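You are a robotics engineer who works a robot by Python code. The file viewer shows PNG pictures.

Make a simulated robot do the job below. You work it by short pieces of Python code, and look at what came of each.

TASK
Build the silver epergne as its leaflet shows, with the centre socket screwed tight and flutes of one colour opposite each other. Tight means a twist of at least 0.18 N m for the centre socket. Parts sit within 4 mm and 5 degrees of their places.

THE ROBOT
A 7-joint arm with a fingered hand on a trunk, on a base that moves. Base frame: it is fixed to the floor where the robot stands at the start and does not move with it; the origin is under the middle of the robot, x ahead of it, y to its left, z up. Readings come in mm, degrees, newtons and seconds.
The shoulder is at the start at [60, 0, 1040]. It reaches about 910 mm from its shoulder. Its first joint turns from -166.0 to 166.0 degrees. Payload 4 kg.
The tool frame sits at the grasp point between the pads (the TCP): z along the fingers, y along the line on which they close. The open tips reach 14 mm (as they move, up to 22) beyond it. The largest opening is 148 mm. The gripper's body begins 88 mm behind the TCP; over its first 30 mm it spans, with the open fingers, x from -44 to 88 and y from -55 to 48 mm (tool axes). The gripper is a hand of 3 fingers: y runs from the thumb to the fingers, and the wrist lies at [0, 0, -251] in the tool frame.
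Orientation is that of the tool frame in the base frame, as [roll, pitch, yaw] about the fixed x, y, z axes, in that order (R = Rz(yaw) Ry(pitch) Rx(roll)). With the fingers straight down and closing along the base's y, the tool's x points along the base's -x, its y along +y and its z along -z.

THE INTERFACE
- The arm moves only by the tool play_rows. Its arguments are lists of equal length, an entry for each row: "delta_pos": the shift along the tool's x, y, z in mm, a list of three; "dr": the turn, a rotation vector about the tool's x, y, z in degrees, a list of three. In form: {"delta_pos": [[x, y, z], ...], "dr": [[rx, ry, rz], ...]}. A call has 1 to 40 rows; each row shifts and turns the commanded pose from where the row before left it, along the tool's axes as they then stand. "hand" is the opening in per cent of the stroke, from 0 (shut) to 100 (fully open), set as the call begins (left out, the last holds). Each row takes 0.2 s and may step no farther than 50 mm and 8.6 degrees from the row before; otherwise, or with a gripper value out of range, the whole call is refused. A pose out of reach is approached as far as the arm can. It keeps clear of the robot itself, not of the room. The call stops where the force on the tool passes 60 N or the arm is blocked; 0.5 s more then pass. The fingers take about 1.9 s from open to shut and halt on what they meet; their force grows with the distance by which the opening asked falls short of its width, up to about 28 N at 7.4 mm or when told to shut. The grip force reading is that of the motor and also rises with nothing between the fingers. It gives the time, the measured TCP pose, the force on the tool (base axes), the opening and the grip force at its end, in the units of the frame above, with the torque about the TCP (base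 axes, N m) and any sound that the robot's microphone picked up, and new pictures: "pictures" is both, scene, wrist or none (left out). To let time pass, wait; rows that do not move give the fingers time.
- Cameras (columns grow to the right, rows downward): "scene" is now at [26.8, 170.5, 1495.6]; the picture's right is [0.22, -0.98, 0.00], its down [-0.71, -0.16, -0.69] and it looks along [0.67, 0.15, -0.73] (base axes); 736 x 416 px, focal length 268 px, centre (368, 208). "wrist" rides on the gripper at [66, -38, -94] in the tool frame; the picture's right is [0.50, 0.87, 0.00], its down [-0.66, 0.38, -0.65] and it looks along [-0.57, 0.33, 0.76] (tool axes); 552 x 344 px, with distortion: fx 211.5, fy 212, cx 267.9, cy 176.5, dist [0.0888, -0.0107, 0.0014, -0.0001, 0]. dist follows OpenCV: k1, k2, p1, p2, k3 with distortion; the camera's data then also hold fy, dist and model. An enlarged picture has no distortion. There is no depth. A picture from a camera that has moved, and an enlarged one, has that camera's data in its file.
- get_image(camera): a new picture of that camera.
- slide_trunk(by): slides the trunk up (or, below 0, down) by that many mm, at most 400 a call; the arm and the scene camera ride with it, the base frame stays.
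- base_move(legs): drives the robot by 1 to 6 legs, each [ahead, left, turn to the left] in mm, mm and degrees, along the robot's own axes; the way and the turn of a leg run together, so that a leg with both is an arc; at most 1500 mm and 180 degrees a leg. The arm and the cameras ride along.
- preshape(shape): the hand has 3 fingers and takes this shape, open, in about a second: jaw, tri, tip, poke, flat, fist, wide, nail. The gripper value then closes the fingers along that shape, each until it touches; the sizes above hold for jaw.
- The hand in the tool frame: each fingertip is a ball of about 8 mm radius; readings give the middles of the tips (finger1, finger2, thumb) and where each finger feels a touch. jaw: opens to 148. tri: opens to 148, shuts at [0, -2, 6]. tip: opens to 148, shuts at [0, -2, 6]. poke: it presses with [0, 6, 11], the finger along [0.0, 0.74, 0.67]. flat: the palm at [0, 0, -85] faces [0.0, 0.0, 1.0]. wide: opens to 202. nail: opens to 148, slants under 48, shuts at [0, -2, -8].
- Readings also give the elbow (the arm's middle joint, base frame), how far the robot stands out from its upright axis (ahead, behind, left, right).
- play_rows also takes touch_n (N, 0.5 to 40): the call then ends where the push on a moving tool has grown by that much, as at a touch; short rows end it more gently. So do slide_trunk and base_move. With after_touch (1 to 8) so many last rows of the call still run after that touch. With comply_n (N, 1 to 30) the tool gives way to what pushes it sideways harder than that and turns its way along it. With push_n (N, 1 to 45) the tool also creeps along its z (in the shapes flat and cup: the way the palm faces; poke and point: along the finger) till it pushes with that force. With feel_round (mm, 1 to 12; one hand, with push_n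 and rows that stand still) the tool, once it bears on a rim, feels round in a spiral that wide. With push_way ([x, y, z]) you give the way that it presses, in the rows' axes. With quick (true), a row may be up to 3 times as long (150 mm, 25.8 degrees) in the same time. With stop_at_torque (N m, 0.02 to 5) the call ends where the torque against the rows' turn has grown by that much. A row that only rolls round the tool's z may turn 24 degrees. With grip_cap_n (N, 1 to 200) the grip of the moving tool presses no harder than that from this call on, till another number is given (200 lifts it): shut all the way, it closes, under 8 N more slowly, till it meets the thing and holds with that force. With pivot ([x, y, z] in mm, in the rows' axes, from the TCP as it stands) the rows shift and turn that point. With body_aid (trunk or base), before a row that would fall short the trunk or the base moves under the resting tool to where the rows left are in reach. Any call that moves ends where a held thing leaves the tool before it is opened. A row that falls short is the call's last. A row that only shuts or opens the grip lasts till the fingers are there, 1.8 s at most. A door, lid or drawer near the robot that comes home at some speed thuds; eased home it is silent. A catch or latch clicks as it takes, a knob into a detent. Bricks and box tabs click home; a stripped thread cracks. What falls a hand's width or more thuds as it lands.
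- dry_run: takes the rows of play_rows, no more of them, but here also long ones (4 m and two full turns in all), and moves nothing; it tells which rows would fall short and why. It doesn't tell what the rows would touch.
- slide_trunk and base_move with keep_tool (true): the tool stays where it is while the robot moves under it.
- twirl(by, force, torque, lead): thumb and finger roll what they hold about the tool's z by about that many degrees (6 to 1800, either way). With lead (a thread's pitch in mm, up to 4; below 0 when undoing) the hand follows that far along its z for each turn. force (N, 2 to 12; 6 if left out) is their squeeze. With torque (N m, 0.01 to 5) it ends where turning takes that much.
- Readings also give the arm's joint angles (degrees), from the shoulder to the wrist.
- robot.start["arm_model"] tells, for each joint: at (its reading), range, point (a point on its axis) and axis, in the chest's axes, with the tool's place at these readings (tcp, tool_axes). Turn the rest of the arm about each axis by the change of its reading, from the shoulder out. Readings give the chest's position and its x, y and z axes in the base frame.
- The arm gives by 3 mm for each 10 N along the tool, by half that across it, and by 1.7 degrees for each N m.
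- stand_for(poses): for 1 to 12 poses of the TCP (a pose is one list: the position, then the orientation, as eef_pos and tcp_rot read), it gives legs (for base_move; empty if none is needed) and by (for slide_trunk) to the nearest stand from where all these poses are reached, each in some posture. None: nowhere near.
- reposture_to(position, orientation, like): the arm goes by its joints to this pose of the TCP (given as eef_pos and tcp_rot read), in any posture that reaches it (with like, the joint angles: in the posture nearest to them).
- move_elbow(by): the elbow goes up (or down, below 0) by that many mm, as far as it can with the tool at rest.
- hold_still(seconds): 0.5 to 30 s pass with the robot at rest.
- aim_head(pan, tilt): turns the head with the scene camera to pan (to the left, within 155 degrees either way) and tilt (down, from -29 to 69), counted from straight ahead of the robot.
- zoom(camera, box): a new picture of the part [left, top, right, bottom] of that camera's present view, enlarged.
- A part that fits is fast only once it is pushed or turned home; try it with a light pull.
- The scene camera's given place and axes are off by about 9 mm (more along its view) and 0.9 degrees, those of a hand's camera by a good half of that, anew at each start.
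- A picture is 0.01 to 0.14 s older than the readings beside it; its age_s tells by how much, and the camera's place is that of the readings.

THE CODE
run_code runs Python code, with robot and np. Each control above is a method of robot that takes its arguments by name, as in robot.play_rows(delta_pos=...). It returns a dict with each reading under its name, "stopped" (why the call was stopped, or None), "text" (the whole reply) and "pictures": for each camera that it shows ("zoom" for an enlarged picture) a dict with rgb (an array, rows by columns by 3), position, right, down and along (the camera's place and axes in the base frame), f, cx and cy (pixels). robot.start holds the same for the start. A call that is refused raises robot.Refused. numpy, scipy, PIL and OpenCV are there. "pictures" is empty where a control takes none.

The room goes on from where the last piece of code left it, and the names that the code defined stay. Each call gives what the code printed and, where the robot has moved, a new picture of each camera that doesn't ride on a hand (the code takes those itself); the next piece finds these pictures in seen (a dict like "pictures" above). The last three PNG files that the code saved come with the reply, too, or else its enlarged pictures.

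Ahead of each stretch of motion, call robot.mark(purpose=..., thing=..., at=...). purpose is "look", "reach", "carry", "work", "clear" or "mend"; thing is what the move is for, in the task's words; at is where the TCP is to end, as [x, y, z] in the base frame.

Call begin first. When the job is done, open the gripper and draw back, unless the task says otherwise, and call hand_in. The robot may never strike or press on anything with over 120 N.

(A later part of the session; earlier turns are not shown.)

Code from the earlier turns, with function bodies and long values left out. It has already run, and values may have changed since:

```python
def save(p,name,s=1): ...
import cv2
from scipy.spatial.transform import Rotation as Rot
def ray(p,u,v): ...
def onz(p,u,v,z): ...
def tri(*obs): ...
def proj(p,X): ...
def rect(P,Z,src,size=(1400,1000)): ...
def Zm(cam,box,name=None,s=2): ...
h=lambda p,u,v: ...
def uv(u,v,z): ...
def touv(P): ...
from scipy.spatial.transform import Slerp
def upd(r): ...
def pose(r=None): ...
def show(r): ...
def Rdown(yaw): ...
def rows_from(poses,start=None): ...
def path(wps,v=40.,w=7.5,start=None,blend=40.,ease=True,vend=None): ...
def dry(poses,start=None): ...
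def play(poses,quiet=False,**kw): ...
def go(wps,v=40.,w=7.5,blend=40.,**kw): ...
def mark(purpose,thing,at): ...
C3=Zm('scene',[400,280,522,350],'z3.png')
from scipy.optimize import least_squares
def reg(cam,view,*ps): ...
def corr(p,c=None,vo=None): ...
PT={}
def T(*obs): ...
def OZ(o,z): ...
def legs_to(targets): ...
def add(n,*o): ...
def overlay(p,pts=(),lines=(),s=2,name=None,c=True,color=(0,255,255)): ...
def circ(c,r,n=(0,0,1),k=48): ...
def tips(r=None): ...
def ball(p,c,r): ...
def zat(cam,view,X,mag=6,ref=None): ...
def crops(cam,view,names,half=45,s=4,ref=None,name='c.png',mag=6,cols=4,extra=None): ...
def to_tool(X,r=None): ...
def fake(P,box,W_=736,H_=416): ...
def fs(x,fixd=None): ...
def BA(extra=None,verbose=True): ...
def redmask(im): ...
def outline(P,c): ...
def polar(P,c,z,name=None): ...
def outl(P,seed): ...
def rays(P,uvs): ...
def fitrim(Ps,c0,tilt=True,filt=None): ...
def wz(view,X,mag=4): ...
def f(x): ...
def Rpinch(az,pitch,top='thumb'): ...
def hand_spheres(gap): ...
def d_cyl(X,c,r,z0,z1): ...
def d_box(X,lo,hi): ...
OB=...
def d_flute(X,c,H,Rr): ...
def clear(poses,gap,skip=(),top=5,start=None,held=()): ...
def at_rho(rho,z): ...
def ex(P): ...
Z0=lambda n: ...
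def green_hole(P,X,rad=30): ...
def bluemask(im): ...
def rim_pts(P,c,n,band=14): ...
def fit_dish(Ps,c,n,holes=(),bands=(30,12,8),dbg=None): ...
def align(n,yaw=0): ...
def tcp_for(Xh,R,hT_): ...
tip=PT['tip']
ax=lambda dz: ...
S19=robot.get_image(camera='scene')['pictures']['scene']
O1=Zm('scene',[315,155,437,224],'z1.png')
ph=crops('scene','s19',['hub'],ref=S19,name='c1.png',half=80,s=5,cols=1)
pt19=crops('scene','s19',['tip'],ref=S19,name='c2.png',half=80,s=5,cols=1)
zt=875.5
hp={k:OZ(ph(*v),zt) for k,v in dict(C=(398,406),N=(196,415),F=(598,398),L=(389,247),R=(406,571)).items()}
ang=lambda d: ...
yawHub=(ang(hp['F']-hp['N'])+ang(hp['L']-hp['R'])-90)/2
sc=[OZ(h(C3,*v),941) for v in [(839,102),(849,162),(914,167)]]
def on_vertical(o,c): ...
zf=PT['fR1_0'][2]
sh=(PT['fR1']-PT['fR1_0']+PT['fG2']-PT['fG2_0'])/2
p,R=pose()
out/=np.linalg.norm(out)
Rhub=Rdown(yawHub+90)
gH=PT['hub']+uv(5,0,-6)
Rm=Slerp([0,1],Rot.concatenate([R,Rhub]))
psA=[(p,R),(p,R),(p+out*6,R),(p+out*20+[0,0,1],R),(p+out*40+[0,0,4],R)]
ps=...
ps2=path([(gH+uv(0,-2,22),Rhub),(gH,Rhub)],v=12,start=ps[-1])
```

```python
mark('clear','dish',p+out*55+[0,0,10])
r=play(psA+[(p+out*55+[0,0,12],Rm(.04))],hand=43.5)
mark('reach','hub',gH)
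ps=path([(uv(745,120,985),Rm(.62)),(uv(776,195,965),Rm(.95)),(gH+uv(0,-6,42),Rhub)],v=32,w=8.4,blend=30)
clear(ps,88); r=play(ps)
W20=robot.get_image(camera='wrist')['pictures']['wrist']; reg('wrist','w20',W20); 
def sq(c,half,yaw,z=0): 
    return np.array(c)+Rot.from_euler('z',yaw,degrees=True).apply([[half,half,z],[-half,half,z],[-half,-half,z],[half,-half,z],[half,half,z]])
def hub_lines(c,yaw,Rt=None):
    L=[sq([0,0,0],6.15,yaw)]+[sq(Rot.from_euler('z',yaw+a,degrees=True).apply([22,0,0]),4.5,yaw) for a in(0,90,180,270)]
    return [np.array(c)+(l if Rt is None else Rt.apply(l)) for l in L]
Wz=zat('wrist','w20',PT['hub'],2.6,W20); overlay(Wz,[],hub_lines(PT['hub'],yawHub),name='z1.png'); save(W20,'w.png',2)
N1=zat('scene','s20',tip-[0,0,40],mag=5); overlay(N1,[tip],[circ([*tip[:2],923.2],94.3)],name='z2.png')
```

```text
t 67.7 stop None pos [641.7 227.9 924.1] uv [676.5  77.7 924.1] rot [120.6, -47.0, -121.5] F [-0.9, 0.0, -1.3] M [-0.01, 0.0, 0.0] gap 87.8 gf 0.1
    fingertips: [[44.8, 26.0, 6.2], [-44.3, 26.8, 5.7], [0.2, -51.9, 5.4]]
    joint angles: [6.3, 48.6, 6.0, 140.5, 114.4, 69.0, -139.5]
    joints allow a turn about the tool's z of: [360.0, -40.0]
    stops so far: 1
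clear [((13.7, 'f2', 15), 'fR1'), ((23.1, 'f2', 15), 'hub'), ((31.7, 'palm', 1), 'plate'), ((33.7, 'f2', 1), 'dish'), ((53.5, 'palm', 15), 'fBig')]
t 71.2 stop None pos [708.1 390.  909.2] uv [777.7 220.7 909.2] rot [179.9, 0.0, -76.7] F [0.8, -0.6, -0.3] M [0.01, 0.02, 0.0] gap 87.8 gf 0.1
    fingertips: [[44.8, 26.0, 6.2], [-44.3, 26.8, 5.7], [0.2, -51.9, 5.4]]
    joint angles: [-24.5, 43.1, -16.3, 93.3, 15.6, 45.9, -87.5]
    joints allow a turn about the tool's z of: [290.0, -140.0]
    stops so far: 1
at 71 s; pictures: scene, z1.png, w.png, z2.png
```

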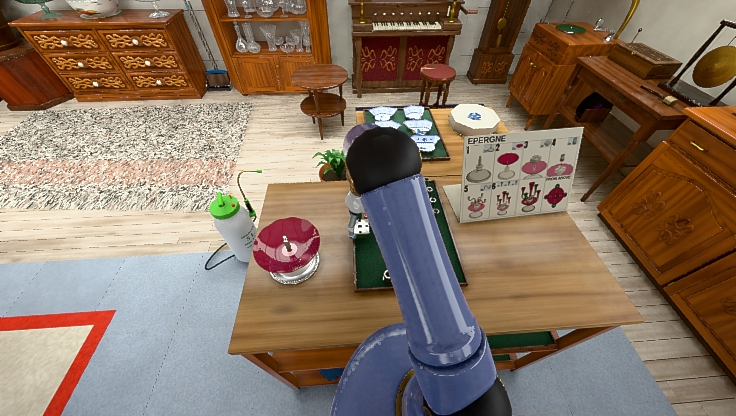

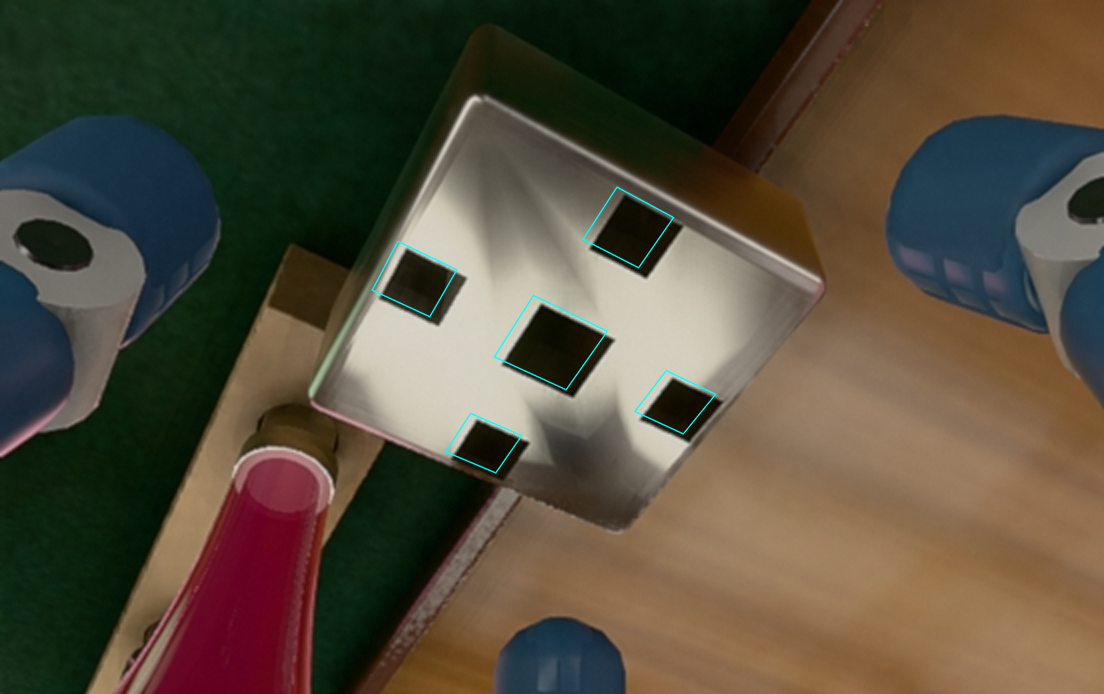

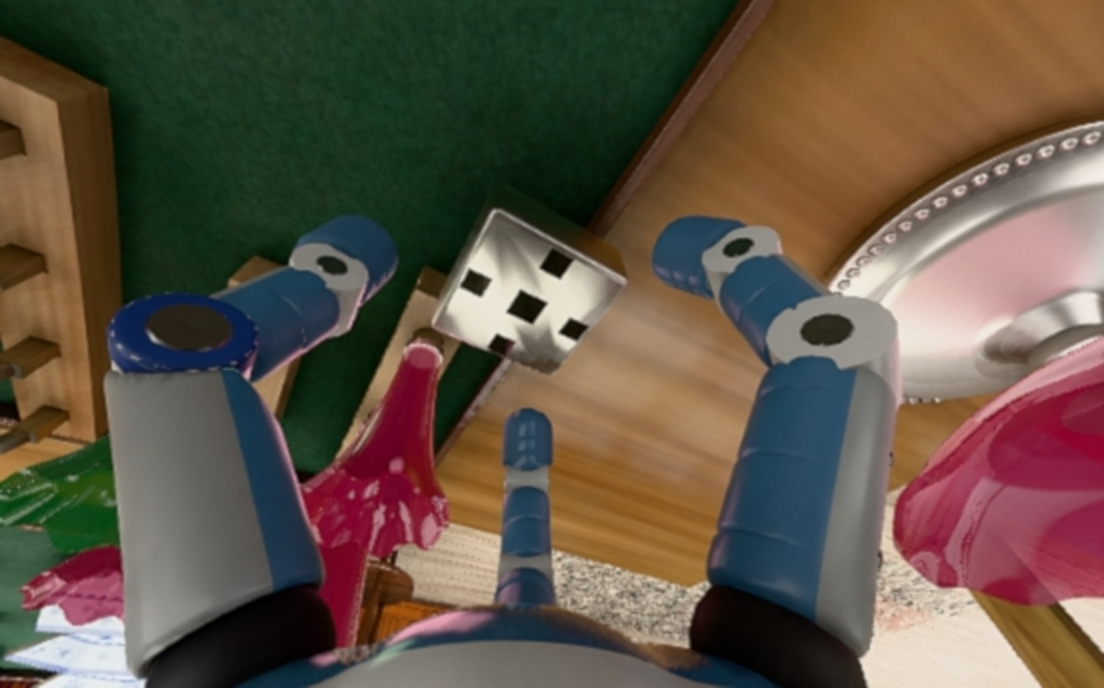

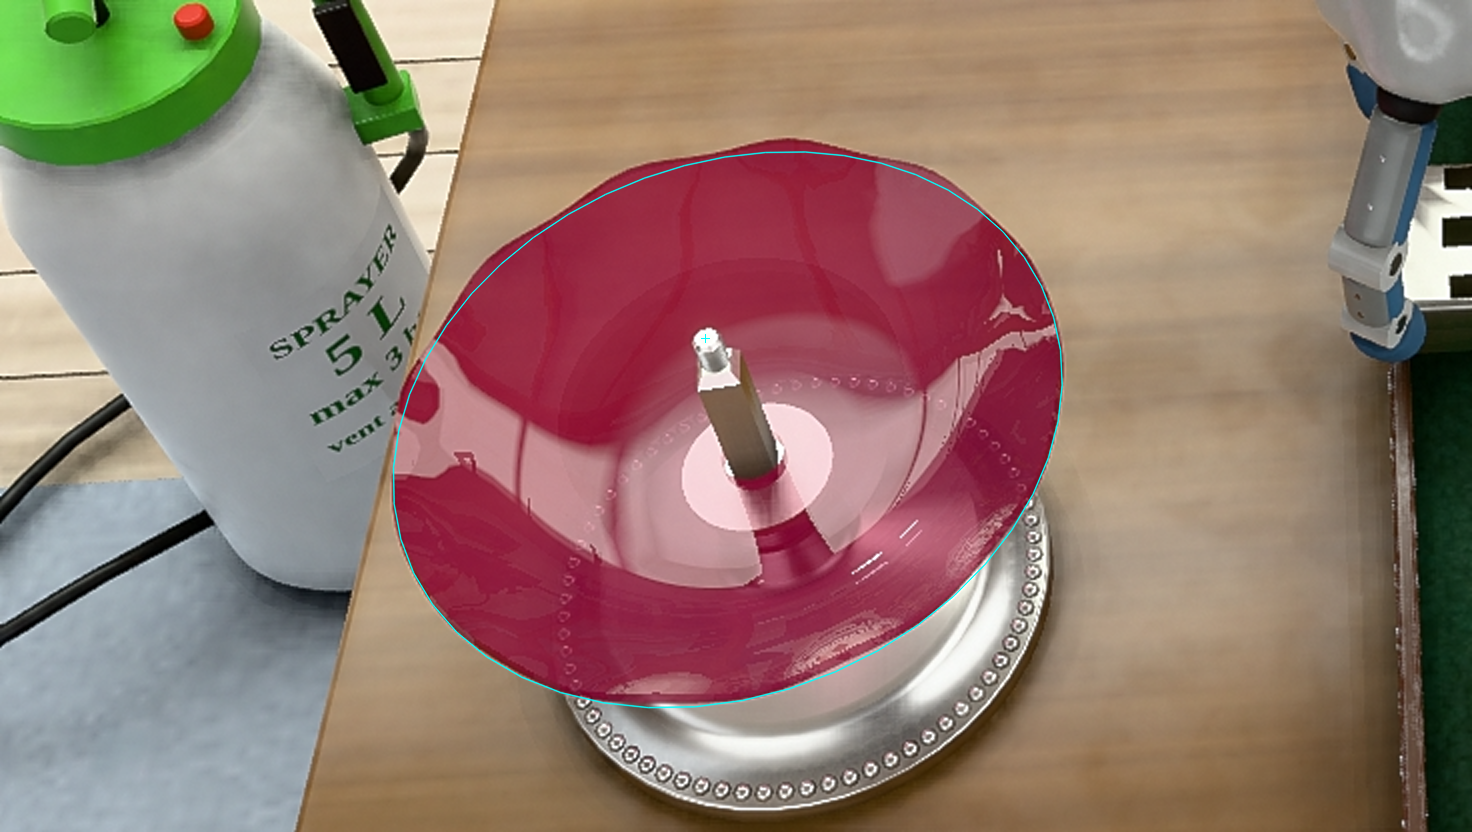

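```python
hubW=OZ(h(Wz,558,350),875.5); print(touv(hubW-PT['hub']))
gH=hubW+uv(4,0,-6)
r=go([(gH+uv(0,-1,22),Rhub),(gH,Rhub)],v=14,blend=10)
r=upd(robot.play_rows(**Z0(1),hand=0,grip_cap_n=16)); show(r)
W21=robot.get_image(camera='wrist')['pictures']['wrist']; reg('wrist','w21',W21); save(W21,'w.png',2)
Wz=zat('wrist','w21',PT['hub'],2.2,W21); overlay(Wz,[],hub_lines(hubW,yawHub),name='z1.png')
```

```text
[-1.6  0.4  0. ]
t 72.4 stop None pos [704.  398.3 869.6] uv [775.6 229.7 869.6] rot [179.9, 0.0, -76.7] F [0.1, 0.4, -0.5] M [0.01, -0.02, 0.0] gap 87.8 gf 0.1
    fingertips: [[44.8, 26.0, 6.2], [-44.3, 26.8, 5.7], [0.2, -51.9, 5.4]]
    joint angles: [-23.1, 48.7, -14.6, 90.8, 16.4, 42.7, -87.8]
    joints allow a turn about the tool's z of: [290.0, -140.0]
    stops so far: 1
t 74.5 stop None pos [704.1 398.3 869.7] uv [775.7 229.7 869.7] rot [179.9, 0.0, -76.7] F [0.7, -0.2, 0.3] M [-0.02, 0.03, -0.01] gap 54.9 gf 16.2
    mean force: [0.2, -0.12, -0.08]
    fingertips: [[35.0, 17.6, 4.7], [-34.4, 16.6, 5.3], [0.0, -27.6, 5.1]]
    touch: [[30.7, 18.4, 5.1], [-29.7, 17.2, 5.0], [0.4, -23.0, 4.8]]
    joint angles: [-23.1, 48.6, -14.6, 90.9, 16.4, 42.6, -87.8]
    joints allow a turn about the tool's z of: [290.0, -140.0]
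    stops so far: 1
at 75 s; pictures: scene, w.png, z1.png
```

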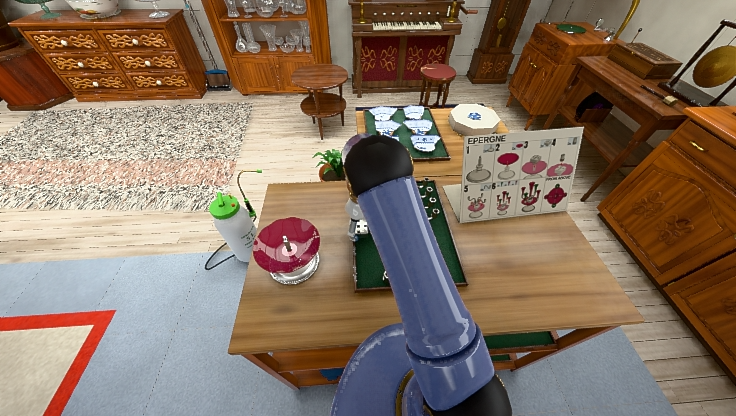

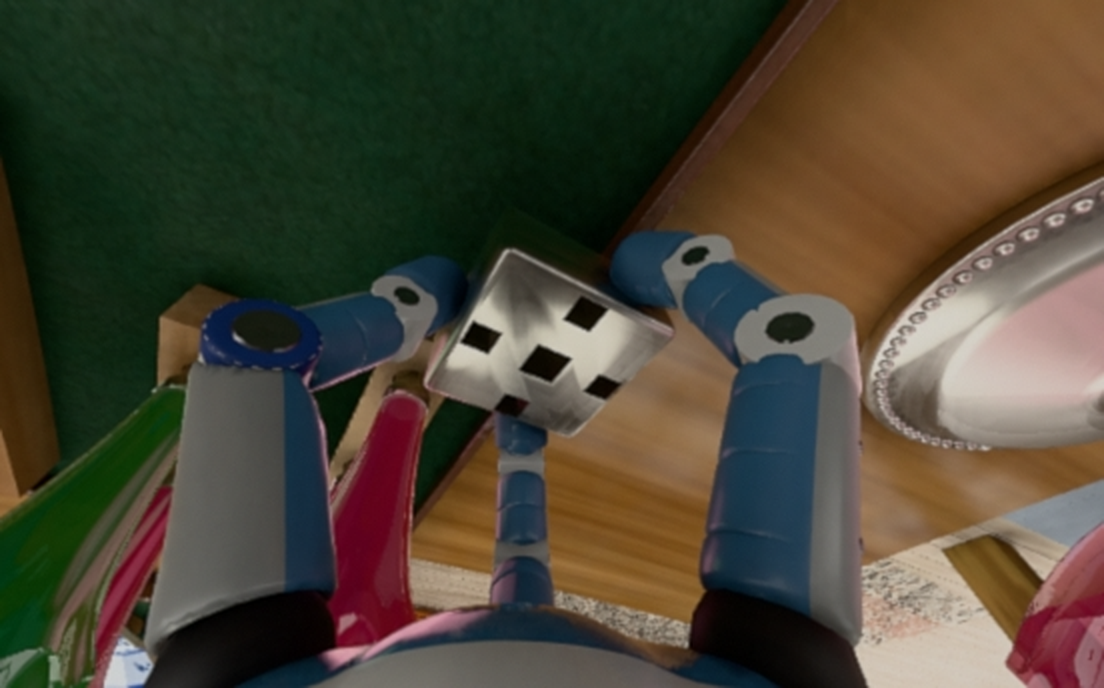

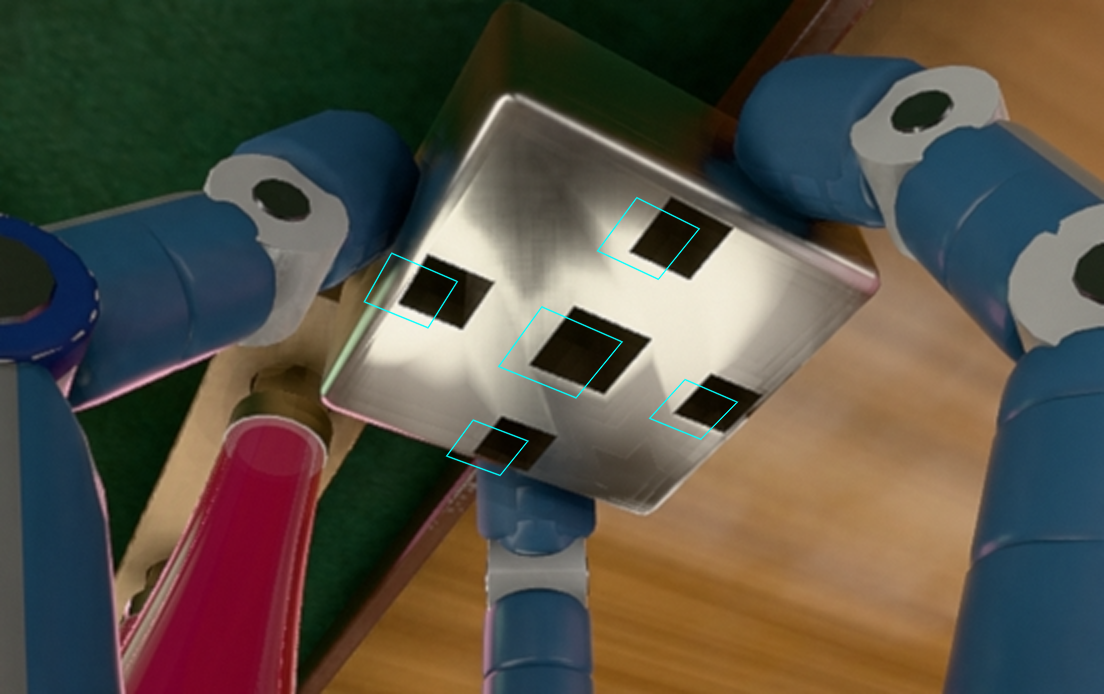

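```python
def hub_model():
    M=[]
    for c,hf in (((0,0),6.15),((22,0),4.5),((0,22),4.5),((-22,0),4.5),((0,-22),4.5)):
        M.append(np.array([[c[0]+a*hf,c[1]+b*hf,0] for a,b in((1,1),(-1,1),(-1,-1),(1,-1))],float))
    return M
def edge_fit(Ps,segs,c,Rr,bands=(14,5,3),free=6,dark_inside=True,prior=None,verbose=True):
    """fit a rigid pose to dark polygons (segs: list of polygons in object frame)"""
    x=np.zeros(6)
    for band in bands:
        obs=[]
        for P in Ps:
            q=corr(P); g=cv2.GaussianBlur(P['rgb'].astype(np.float32).mean(2),(0,0),.7); Rx=Rot.from_rotvec(x[3:],degrees=True)*Rr
            for poly in segs:
                W=c+x[:3]+Rx.apply(poly); cen=proj(q,W.mean(0))[0]
                for i in range(len(poly)):
                    A,B=poly[i],poly[(i+1)%len(poly)]; a,b=proj(q,[W[i],W[(i+1)%len(poly)]]); nn=np.array([b[1]-a[1],a[0]-b[0]]); nn/=np.linalg.norm(nn)
                    if nn@((a+b)/2-cen)<0: nn=-nn
                    for t in ((.25,.42,.58,.75) if len(poly)==4 else (.5,)):
                        u=a+(b-a)*t; s=np.arange(-band-1,band+1.01,.25); xy=(u+s[:,None]*nn-0.5).astype(np.float32)
                        if xy.min()<1 or xy[:,0].max()>g.shape[1]-2 or xy[:,1].max()>g.shape[0]-2: continue
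                        v=cv2.remap(g,xy[:,0][None],xy[:,1][None],cv2.INTER_LINEAR)[0]; d=(v[4:]-v[:-4])*(1 if dark_inside else -1); j=d.argmax()
                        if d[j]<9 or j in(0,len(d)-1): continue
                        k=np.arange(max(j-4,0),min(j+5,len(d))); wt=np.maximum(d[k]-.5*d[j],0); sj=(s[k+2]*wt).sum()/wt.sum()
                        obs.append((q,A+(B-A)*t,u+sj*nn,nn))
        def f(y):
            Rx=Rot.from_rotvec(y[3:],degrees=True)*Rr; out=[]
            for q in {id(o[0]):o[0] for o in obs}.values():
                oo=[o for o in obs if o[0] is q]; uu=proj(q,c+y[:3]+Rx.apply(np.array([o[1] for o in oo])))
                out.append(np.sum((uu-np.array([o[2] for o in oo]))*np.array([o[3] for o in oo]),1)/.4)
            out.append(y/np.array(prior if prior is not None else [20,20,20,20,20,20]))
            return np.concatenate(out)
        s=least_squares(f,x,loss='cauchy',f_scale=max(band/3,1.5),diff_step=None,x_scale=1.); x=s.x
    sd=np.sqrt(np.diag(np.linalg.inv(s.jac.T@s.jac)))
    if verbose: print('fit d',np.round(x,2).tolist(),'sd',np.round(sd,2).tolist(),'n',len(obs),'med px',round(np.median(abs(s.fun[:-6]))*.4,2))
    return c+x[:3],Rot.from_rotvec(x[3:],degrees=True)*Rr
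Rz=lambda a:Rot.from_euler('z',a,degrees=True)
c0=OZ(h(Wz,591,350),875.5)
cH,RH=edge_fit([Wz],hub_model(),c0,Rz(yawHub),prior=[5,5,1,3,3,3]); print(touv(cH),RH.as_euler('xyz',degrees=True))
p,R=pose(); hubT=(to_tool(cH),R.inv()*RH); print(hubT[0])
yawStem=21.2
def tcp_place(Xo,Ro,T_): Rt=Ro*T_[1].inv(); return np.array(Xo)-Rt.apply(T_[0]),Rt
heldH=[(hubT[0]+hubT[1].apply([a*22,b*22,-12]),12,'hub') for a in(-1,0,1) for b in(-1,0,1)]+[(hubT[0]+hubT[1].apply([0,0,-38]),11,'sleeve')]
pf,Rf=tcp_place(tip+[0,0,49+14],Rz(yawStem),hubT)
wps=[(p+[0,0,22],R),(p+uv(-18,-22,70),R),(pf+uv(110,30,5),Rf),(pf+uv(30,8,8),Rf),(pf,Rf)]
ps=path(wps,v=28,blend=30); print(len(ps),dry(ps)); clear(ps,60,skip=('hub',),held=heldH,top=6)
mark('carry','hub',[pf[0],pf[1],939])
r=play(ps)
W22=robot.get_image(camera='wrist')['pictures']['wrist']; reg('wrist','w22',W22)
p,R=pose(); cH=p+R.apply(hubT[0]); RH=R*hubT[1]
overlay(W22,[tip,PT['collar']],[circ(PT['collar'],22),circ([*tip[:2],924],94.3)]+hub_lines(cH,0,RH),name='w.png')
N1=zat('scene','s22',tip+[0,0,20],mag=5); overlay(N1,[tip],hub_lines(cH,0,RH),name='z2.png')
```

```text
fit d [-1.1, 1.28, -1.42, 0.58, -1.77, -0.47] sd [0.14, 0.15, 0.23, 0.2, 0.28, 0.21] n 80 med px 0.39
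[767.  227.1 874.1] [ 0.2 -1.9 12.9]
[ 2.5  8.7 -4.4]
13 every row is in reach
fingertips at the last pose, as now bent (base frame): [[517.0, 226.0, 1013.0], [493.0, 291.0, 1013.0], [547.0, 276.0, 1011.0]]
clear [((1.0, 'sleeve', 1), 'trayN'), ((2.7, 'sleeve', 1), 'trayfloor'), ((9.3, 'f2', 1), 'fR1'), ((9.8, 'hub', 1), 'rack1'), ((14.4, 'sleeve', 13), 'stem'), ((16.2, 'sleeve', 1), 'table')]
t 77.6 stop None pos [ 520.3  264.2 1017.2] uv [ 566.4  140.4 1017.2] rot [178.1, -0.4, -68.4] F [0.3, 0.1, -2.1] M [0.03, -0.03, 0.0] gap 54.3 gf 16.1
    fingertips: [[34.8, 20.2, 6.1], [-33.8, 19.1, 6.1], [0.0, -27.4, 4.0]]
    touch: [[30.7, 19.9, 6.1], [-29.2, 18.4, 5.9], [1.0, -21.1, 5.5]]
    joint angles: [-45.9, 36.3, -13.4, 83.1, 11.1, 61.3, -67.5]
    joints allow a turn about the tool's z of: [270.0, -150.0]
    stops so far: 1
at 78 s; pictures: scene, w.png, z2.png
```

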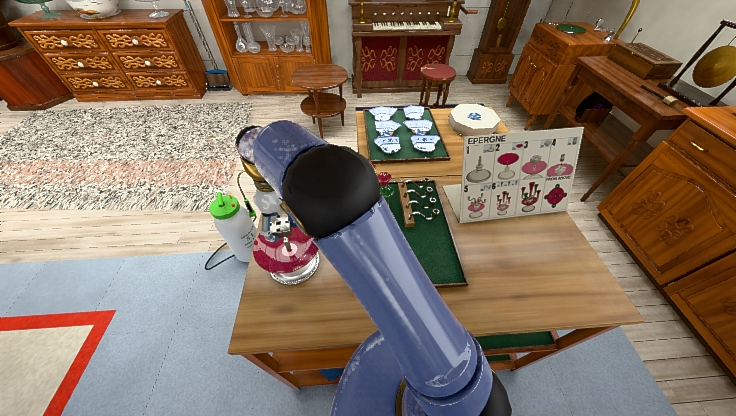

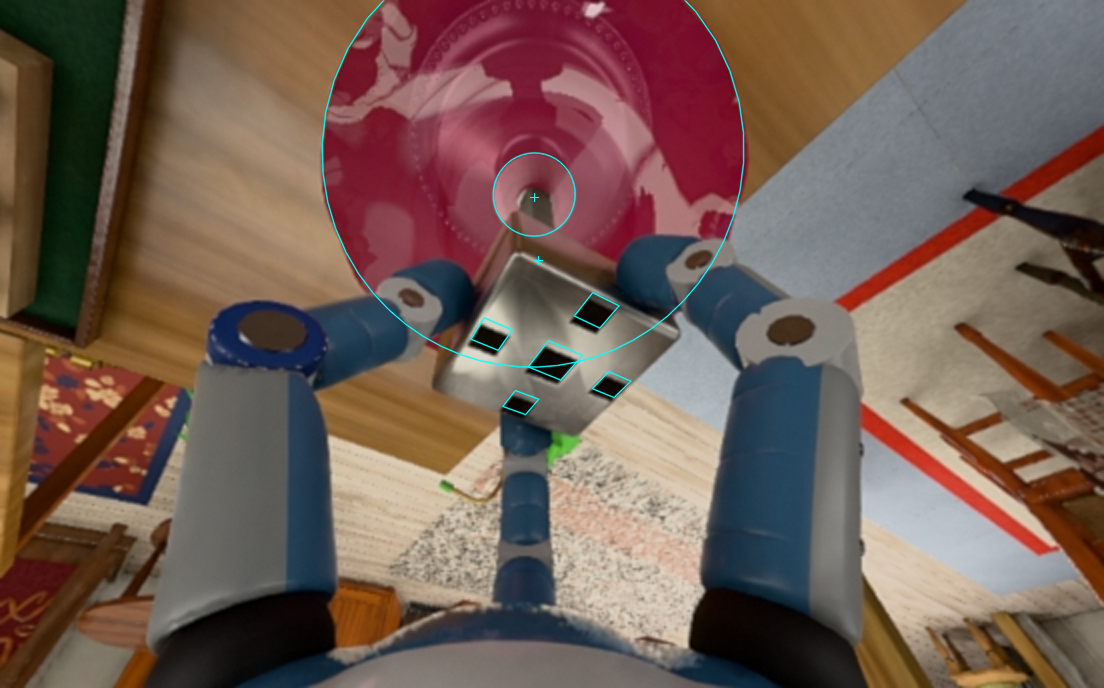

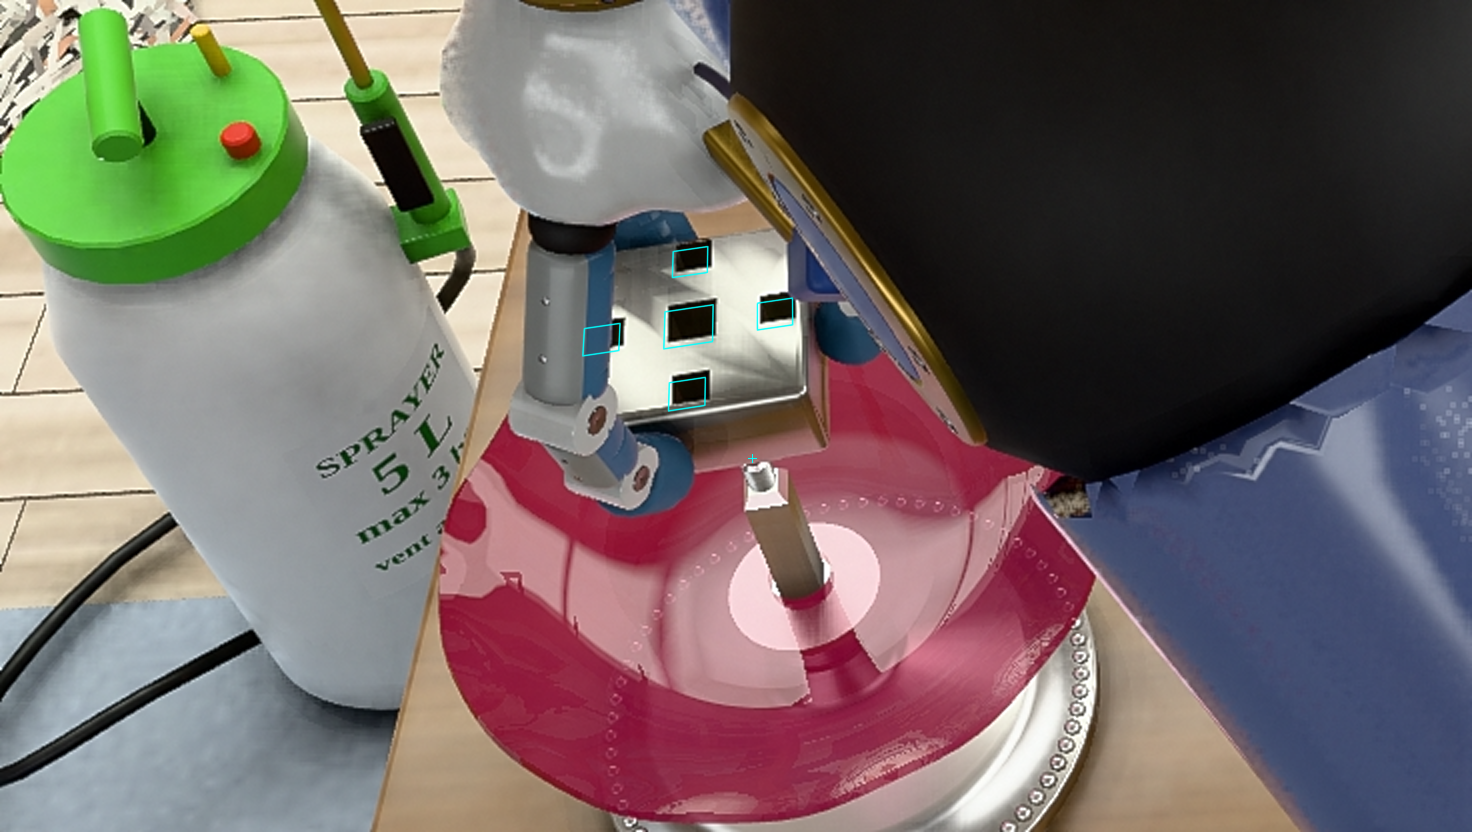

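```python
def stem_lines(c,yaw,z0=896,z1=941):
    a=sq([c[0],c[1],z0],5.95,yaw); b=sq([c[0],c[1],z1],5.95,yaw); return [b]+[np.array([a[i],b[i]]) for i in range(4)]
Wh=zat('wrist','w22',cH,2.6,W22); Sh=zat('scene','s22',cH+[0,0,-30],6)
cW,RW=edge_fit([Wh],hub_model(),cH,RH,prior=[5,5,3,3,3,3]); print('wrist only',touv(cW-tip),RW.as_euler('xyz',degrees=True))
cS,RS=edge_fit([Sh],[hub_model()[i] for i in(0,1,2,3,4) if i!=3],cW,RW,bands=(6,3,2),prior=[5,5,.5,.3,.3,3]); print('scene only',touv(cS-tip),RS.as_euler('xyz',degrees=True))
Ws=zat('wrist','w22',np.array([*tip[:2],900]),4.5,W22)
overlay(Ws,[],[circ(PT['collar'],22),circ([*tip[:2],896],9.25)]+stem_lines(tip,yawStem),name='z1.png')
overlay(Sh,[tip],hub_lines(cW,0,RW)+stem_lines(tip,yawStem),name='z2.png')
overlay(Wh,[],hub_lines(cW,0,RW),name='z3.png')
```

```text
fit d [-0.36, 1.54, 1.18, 0.44, -1.18, -0.26] sd [0.13, 0.09, 0.18, 0.16, 0.22, 0.13] n 77 med px 0.33
wrist only [-1.9 -0.7 64.7] [-0.3 -1.3 21. ]
fit d [1.27, -0.35, -0.06, -0.34, 0.23, 0.37] sd [0.26, 0.34, 0.49, 0.22, 0.28, 0.18] n 63 med px 0.2
scene only [-0.8 -1.3 64.6] [-0.5 -1.  21.3]
at 78 s; pictures: z1.png, z2.png, z3.png
```

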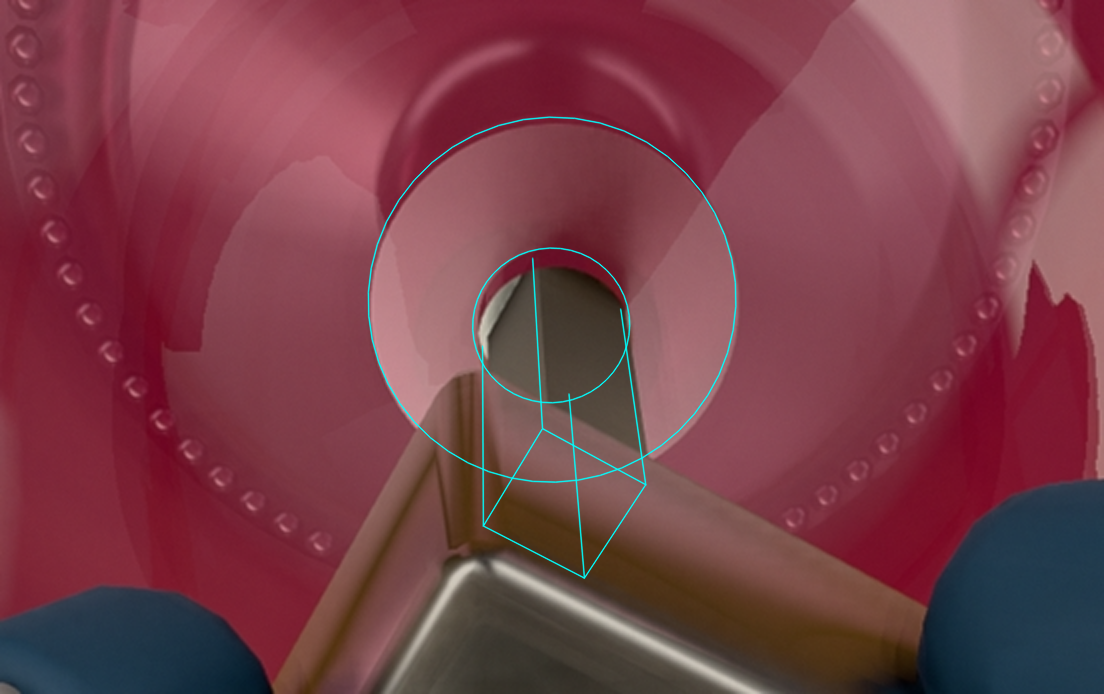

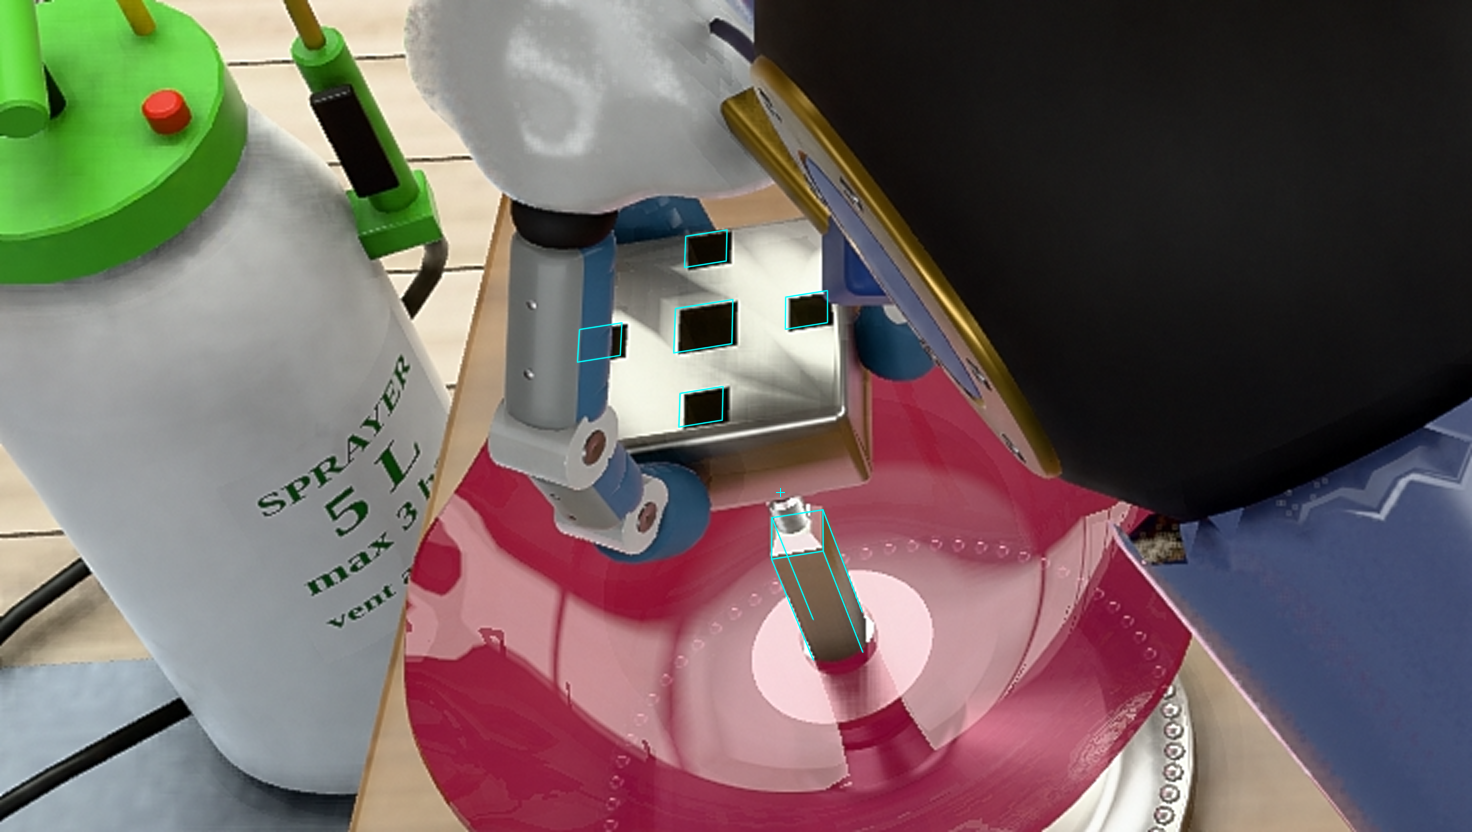

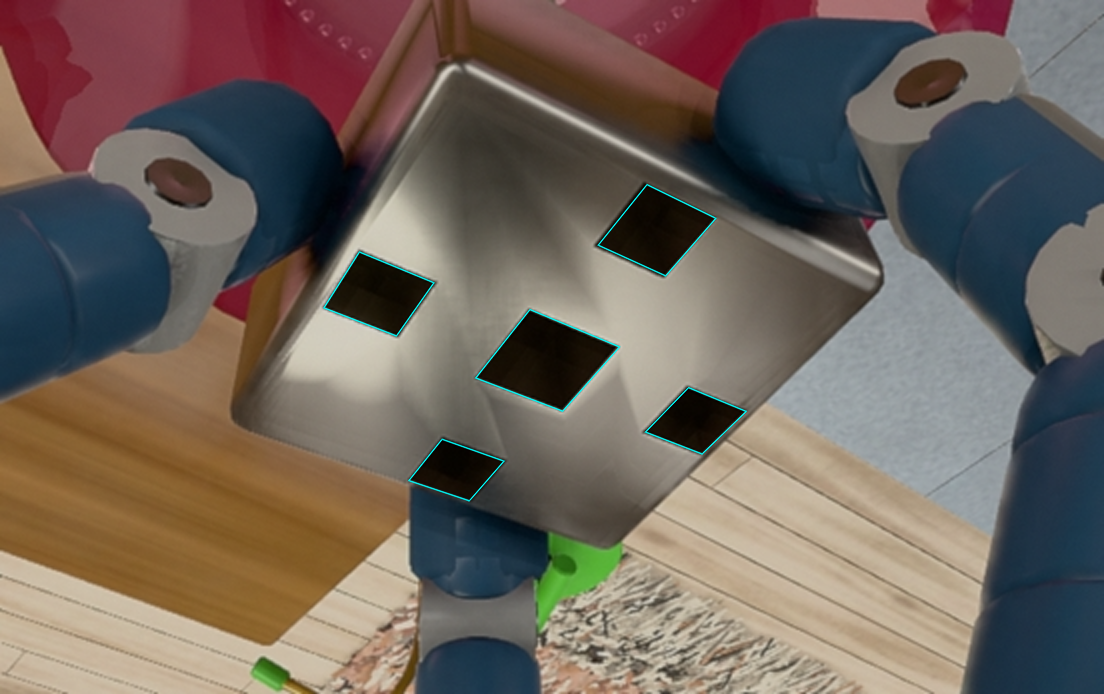

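```python
cb,Rb=edge_fit([W20],hub_model(),hubW,Rz(yawHub),bands=(3,2,1.5),prior=[5,5,3,3,3,3]); print('level check',touv(cb),Rb.as_euler('xyz',degrees=True))
p,R=pose(); RHe=Rot.from_euler('xyz',[-0.3,-1.0,21.1],degrees=True); cHe=tip+uv(-1.2,-1.1,64.7)
hubT=(to_tool(cHe),R.inv()*RHe)
zs=[62,57,53]+list(np.arange(49,28,-3.5))+list(np.arange(25,-22,-5.))
ps=[tcp_place(tip+[0,0,z],Rz(yawStem),hubT) for z in zs]
r=play(ps,touch_n=4)
p,R=pose(); cH=p+R.apply(hubT[0]); RH=R*hubT[1]; print('hub',touv(cH),touv(cH-tip))
W23=robot.get_image(camera='wrist')['pictures']['wrist']; reg('wrist','w23',W23)
Wh=zat('wrist','w23',cH,2.6,W23); overlay(Wh,[tip],hub_lines(cH,0,RH),name='z1.png')
Sh=zat('scene','s23',cH+[0,0,-20],6); overlay(Sh,[tip],hub_lines(cH,0,RH),name='z2.png')
```

```text
fit d [-0.5, 0.53, -0.43, -0.25, -0.08, -0.1] sd [0.24, 0.27, 0.52, 0.53, 0.46, 0.25] n 78 med px 0.15
level check [770.8 229.  875.1] [-0.3 -0.  13.3]
t 81.8 stop stopped in row 18: the force on the tool changed by as much as was asked; the commanded pose now lies on the row's line, as far along as the tool got pos [522.5 267.4 944.2] uv [569.3 143.  944.2] rot [177.0, 0.2, -68.1] F [2.5, -0.8, -3.2] M [-0.04, -0.04, 0.0] gap 54.4 gf 16.2
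    fingertips: [[35.1, 20.8, 5.1], [-33.0, 19.2, 5.7], [-0.1, -27.4, 4.7]]
    touch: [[31.0, 21.4, 6.5], [-28.0, 19.4, 4.7], [0.1, -19.9, 4.6]]
    joint angles: [-44.9, 41.4, -12.3, 88.1, 13.8, 50.4, -70.7]
    joints allow a turn about the tool's z of: [270.0, -150.0]
    stops so far: 1
    stopped in row 18: the force on the tool changed by as much as was asked; the commanded pose now lies on the row's line, as far along as the tool got
hub [562.1 140.4 950.2] [ 1.8  1.4 -8.2]
at 82 s; pictures: scene, z1.png, z2.png
```

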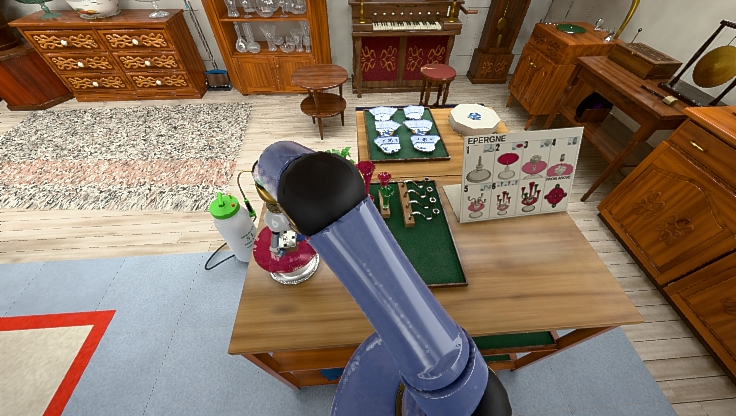

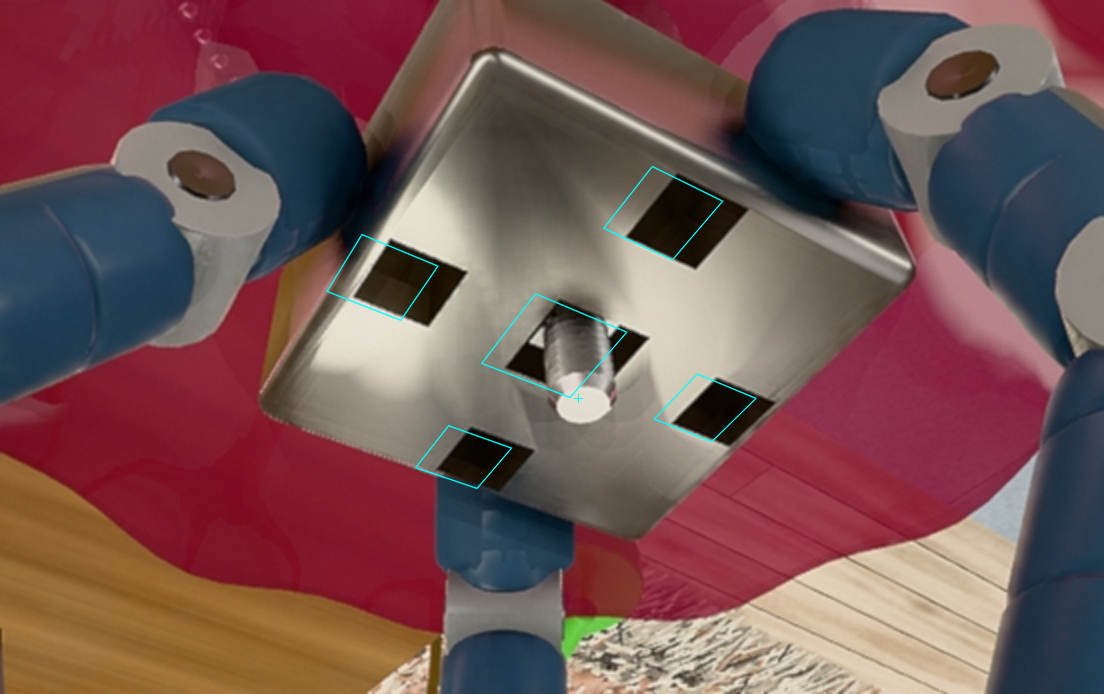

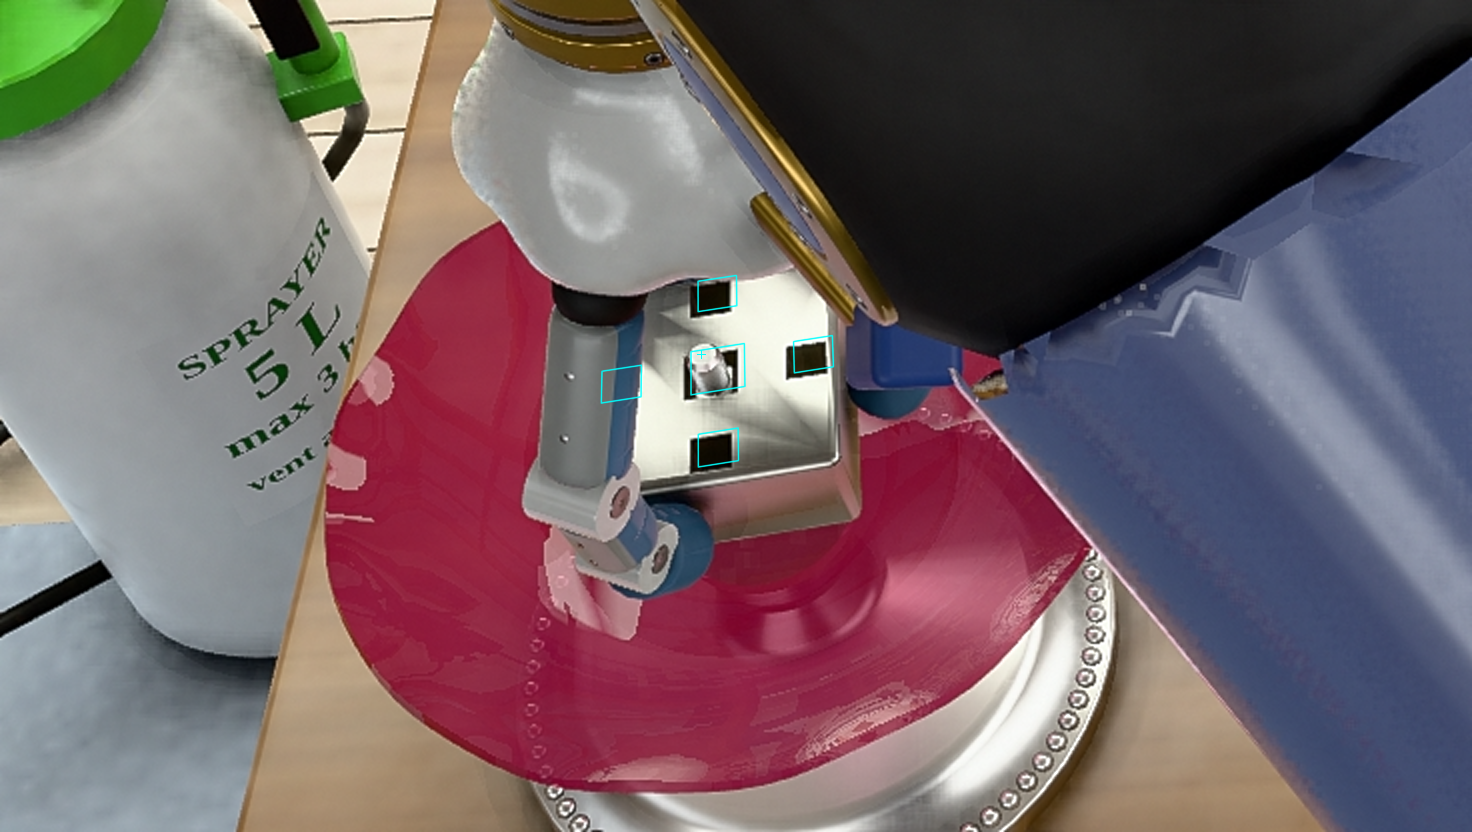

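```python
mark('work','hub',pose()[0]-[0,0,4])
r=upd(robot.play_rows(**Z0(6),push_n=10,comply_n=2)); show(r)
p,R=pose(); cH=p+R.apply(hubT[0]); RH=R*hubT[1]; print('hub',touv(cH),touv(cH-tip))
W24=robot.get_image(camera='wrist')['pictures']['wrist']; reg('wrist','w24',W24)
Wh=zat('wrist','w24',cH,2.6,W24); Sh=zat('scene','s24',cH+[0,0,-20],6)
cW,RW=edge_fit([Wh],hub_model()[1:],np.array([*tip[:2],cH[2]]),Rz(yawStem),bands=(20,6,3),prior=[5,5,6,3,3,3]); print('wrist only',touv(cW-tip),RW.as_euler('xyz',degrees=True))
cS,RS=edge_fit([Sh],[hub_model()[i] for i in(1,2,4)],np.array([*tip[:2],cW[2]]),Rz(yawStem),bands=(6,3,2),prior=[.3,.3,6,.3,.3,3]); print('scene only',touv(cS-tip),RS.as_euler('xyz',degrees=True))
overlay(Wh,[tip],hub_lines(cW,0,RW),name='z1.png'); overlay(Sh,[tip],hub_lines(cS,0,RS)+[circ([*tip[:2],923.2],94.3)],name='z2.png')
```

```text
t 83.2 stop None pos [521.5 266.2 941.9] uv [568.  142.1 941.9] rot [176.9, 0.3, -68.1] F [2.1, -1.1, 5.8] M [-0.08, -0.03, 0.04] gap 54.7 gf 15.9
    mean force: [1.47, -1.71, 4.12]
    fingertips: [[37.2, 17.3, 5.6], [-33.5, 14.1, 5.8], [0.3, -24.0, 3.2]]
    touch: [[33.2, 17.1, 5.2], [-27.0, 14.4, 4.4], [-0.1, -20.4, 2.4]]
    joint angles: [-44.6, 41.9, -12.1, 88.1, 13.9, 49.8, -70.9]
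    joints allow a turn about the tool's z of: [270.0, -150.0]
    stops so far: 1
hub [560.9 139.4 947.9] [  0.6   0.5 -10.5]
fit d [-2.25, 0.23, -0.26, 0.24, 0.2, 0.99] sd [0.15, 0.09, 0.18, 0.15, 0.19, 0.13] n 63 med px 0.49
wrist only [ -2.1   0.7 -10.7] [ 0.3  0.1 22.2]
fit d [0.1, 0.04, -0.29, -0.01, 0.06, 0.97] sd [0.19, 0.24, 0.41, 0.22, 0.25, 0.17] n 48 med px 0.26
scene only [  0.1   0.  -11. ] [ 0.   0.1 22.2]
at 83 s; pictures: scene, z1.png, z2.png
```

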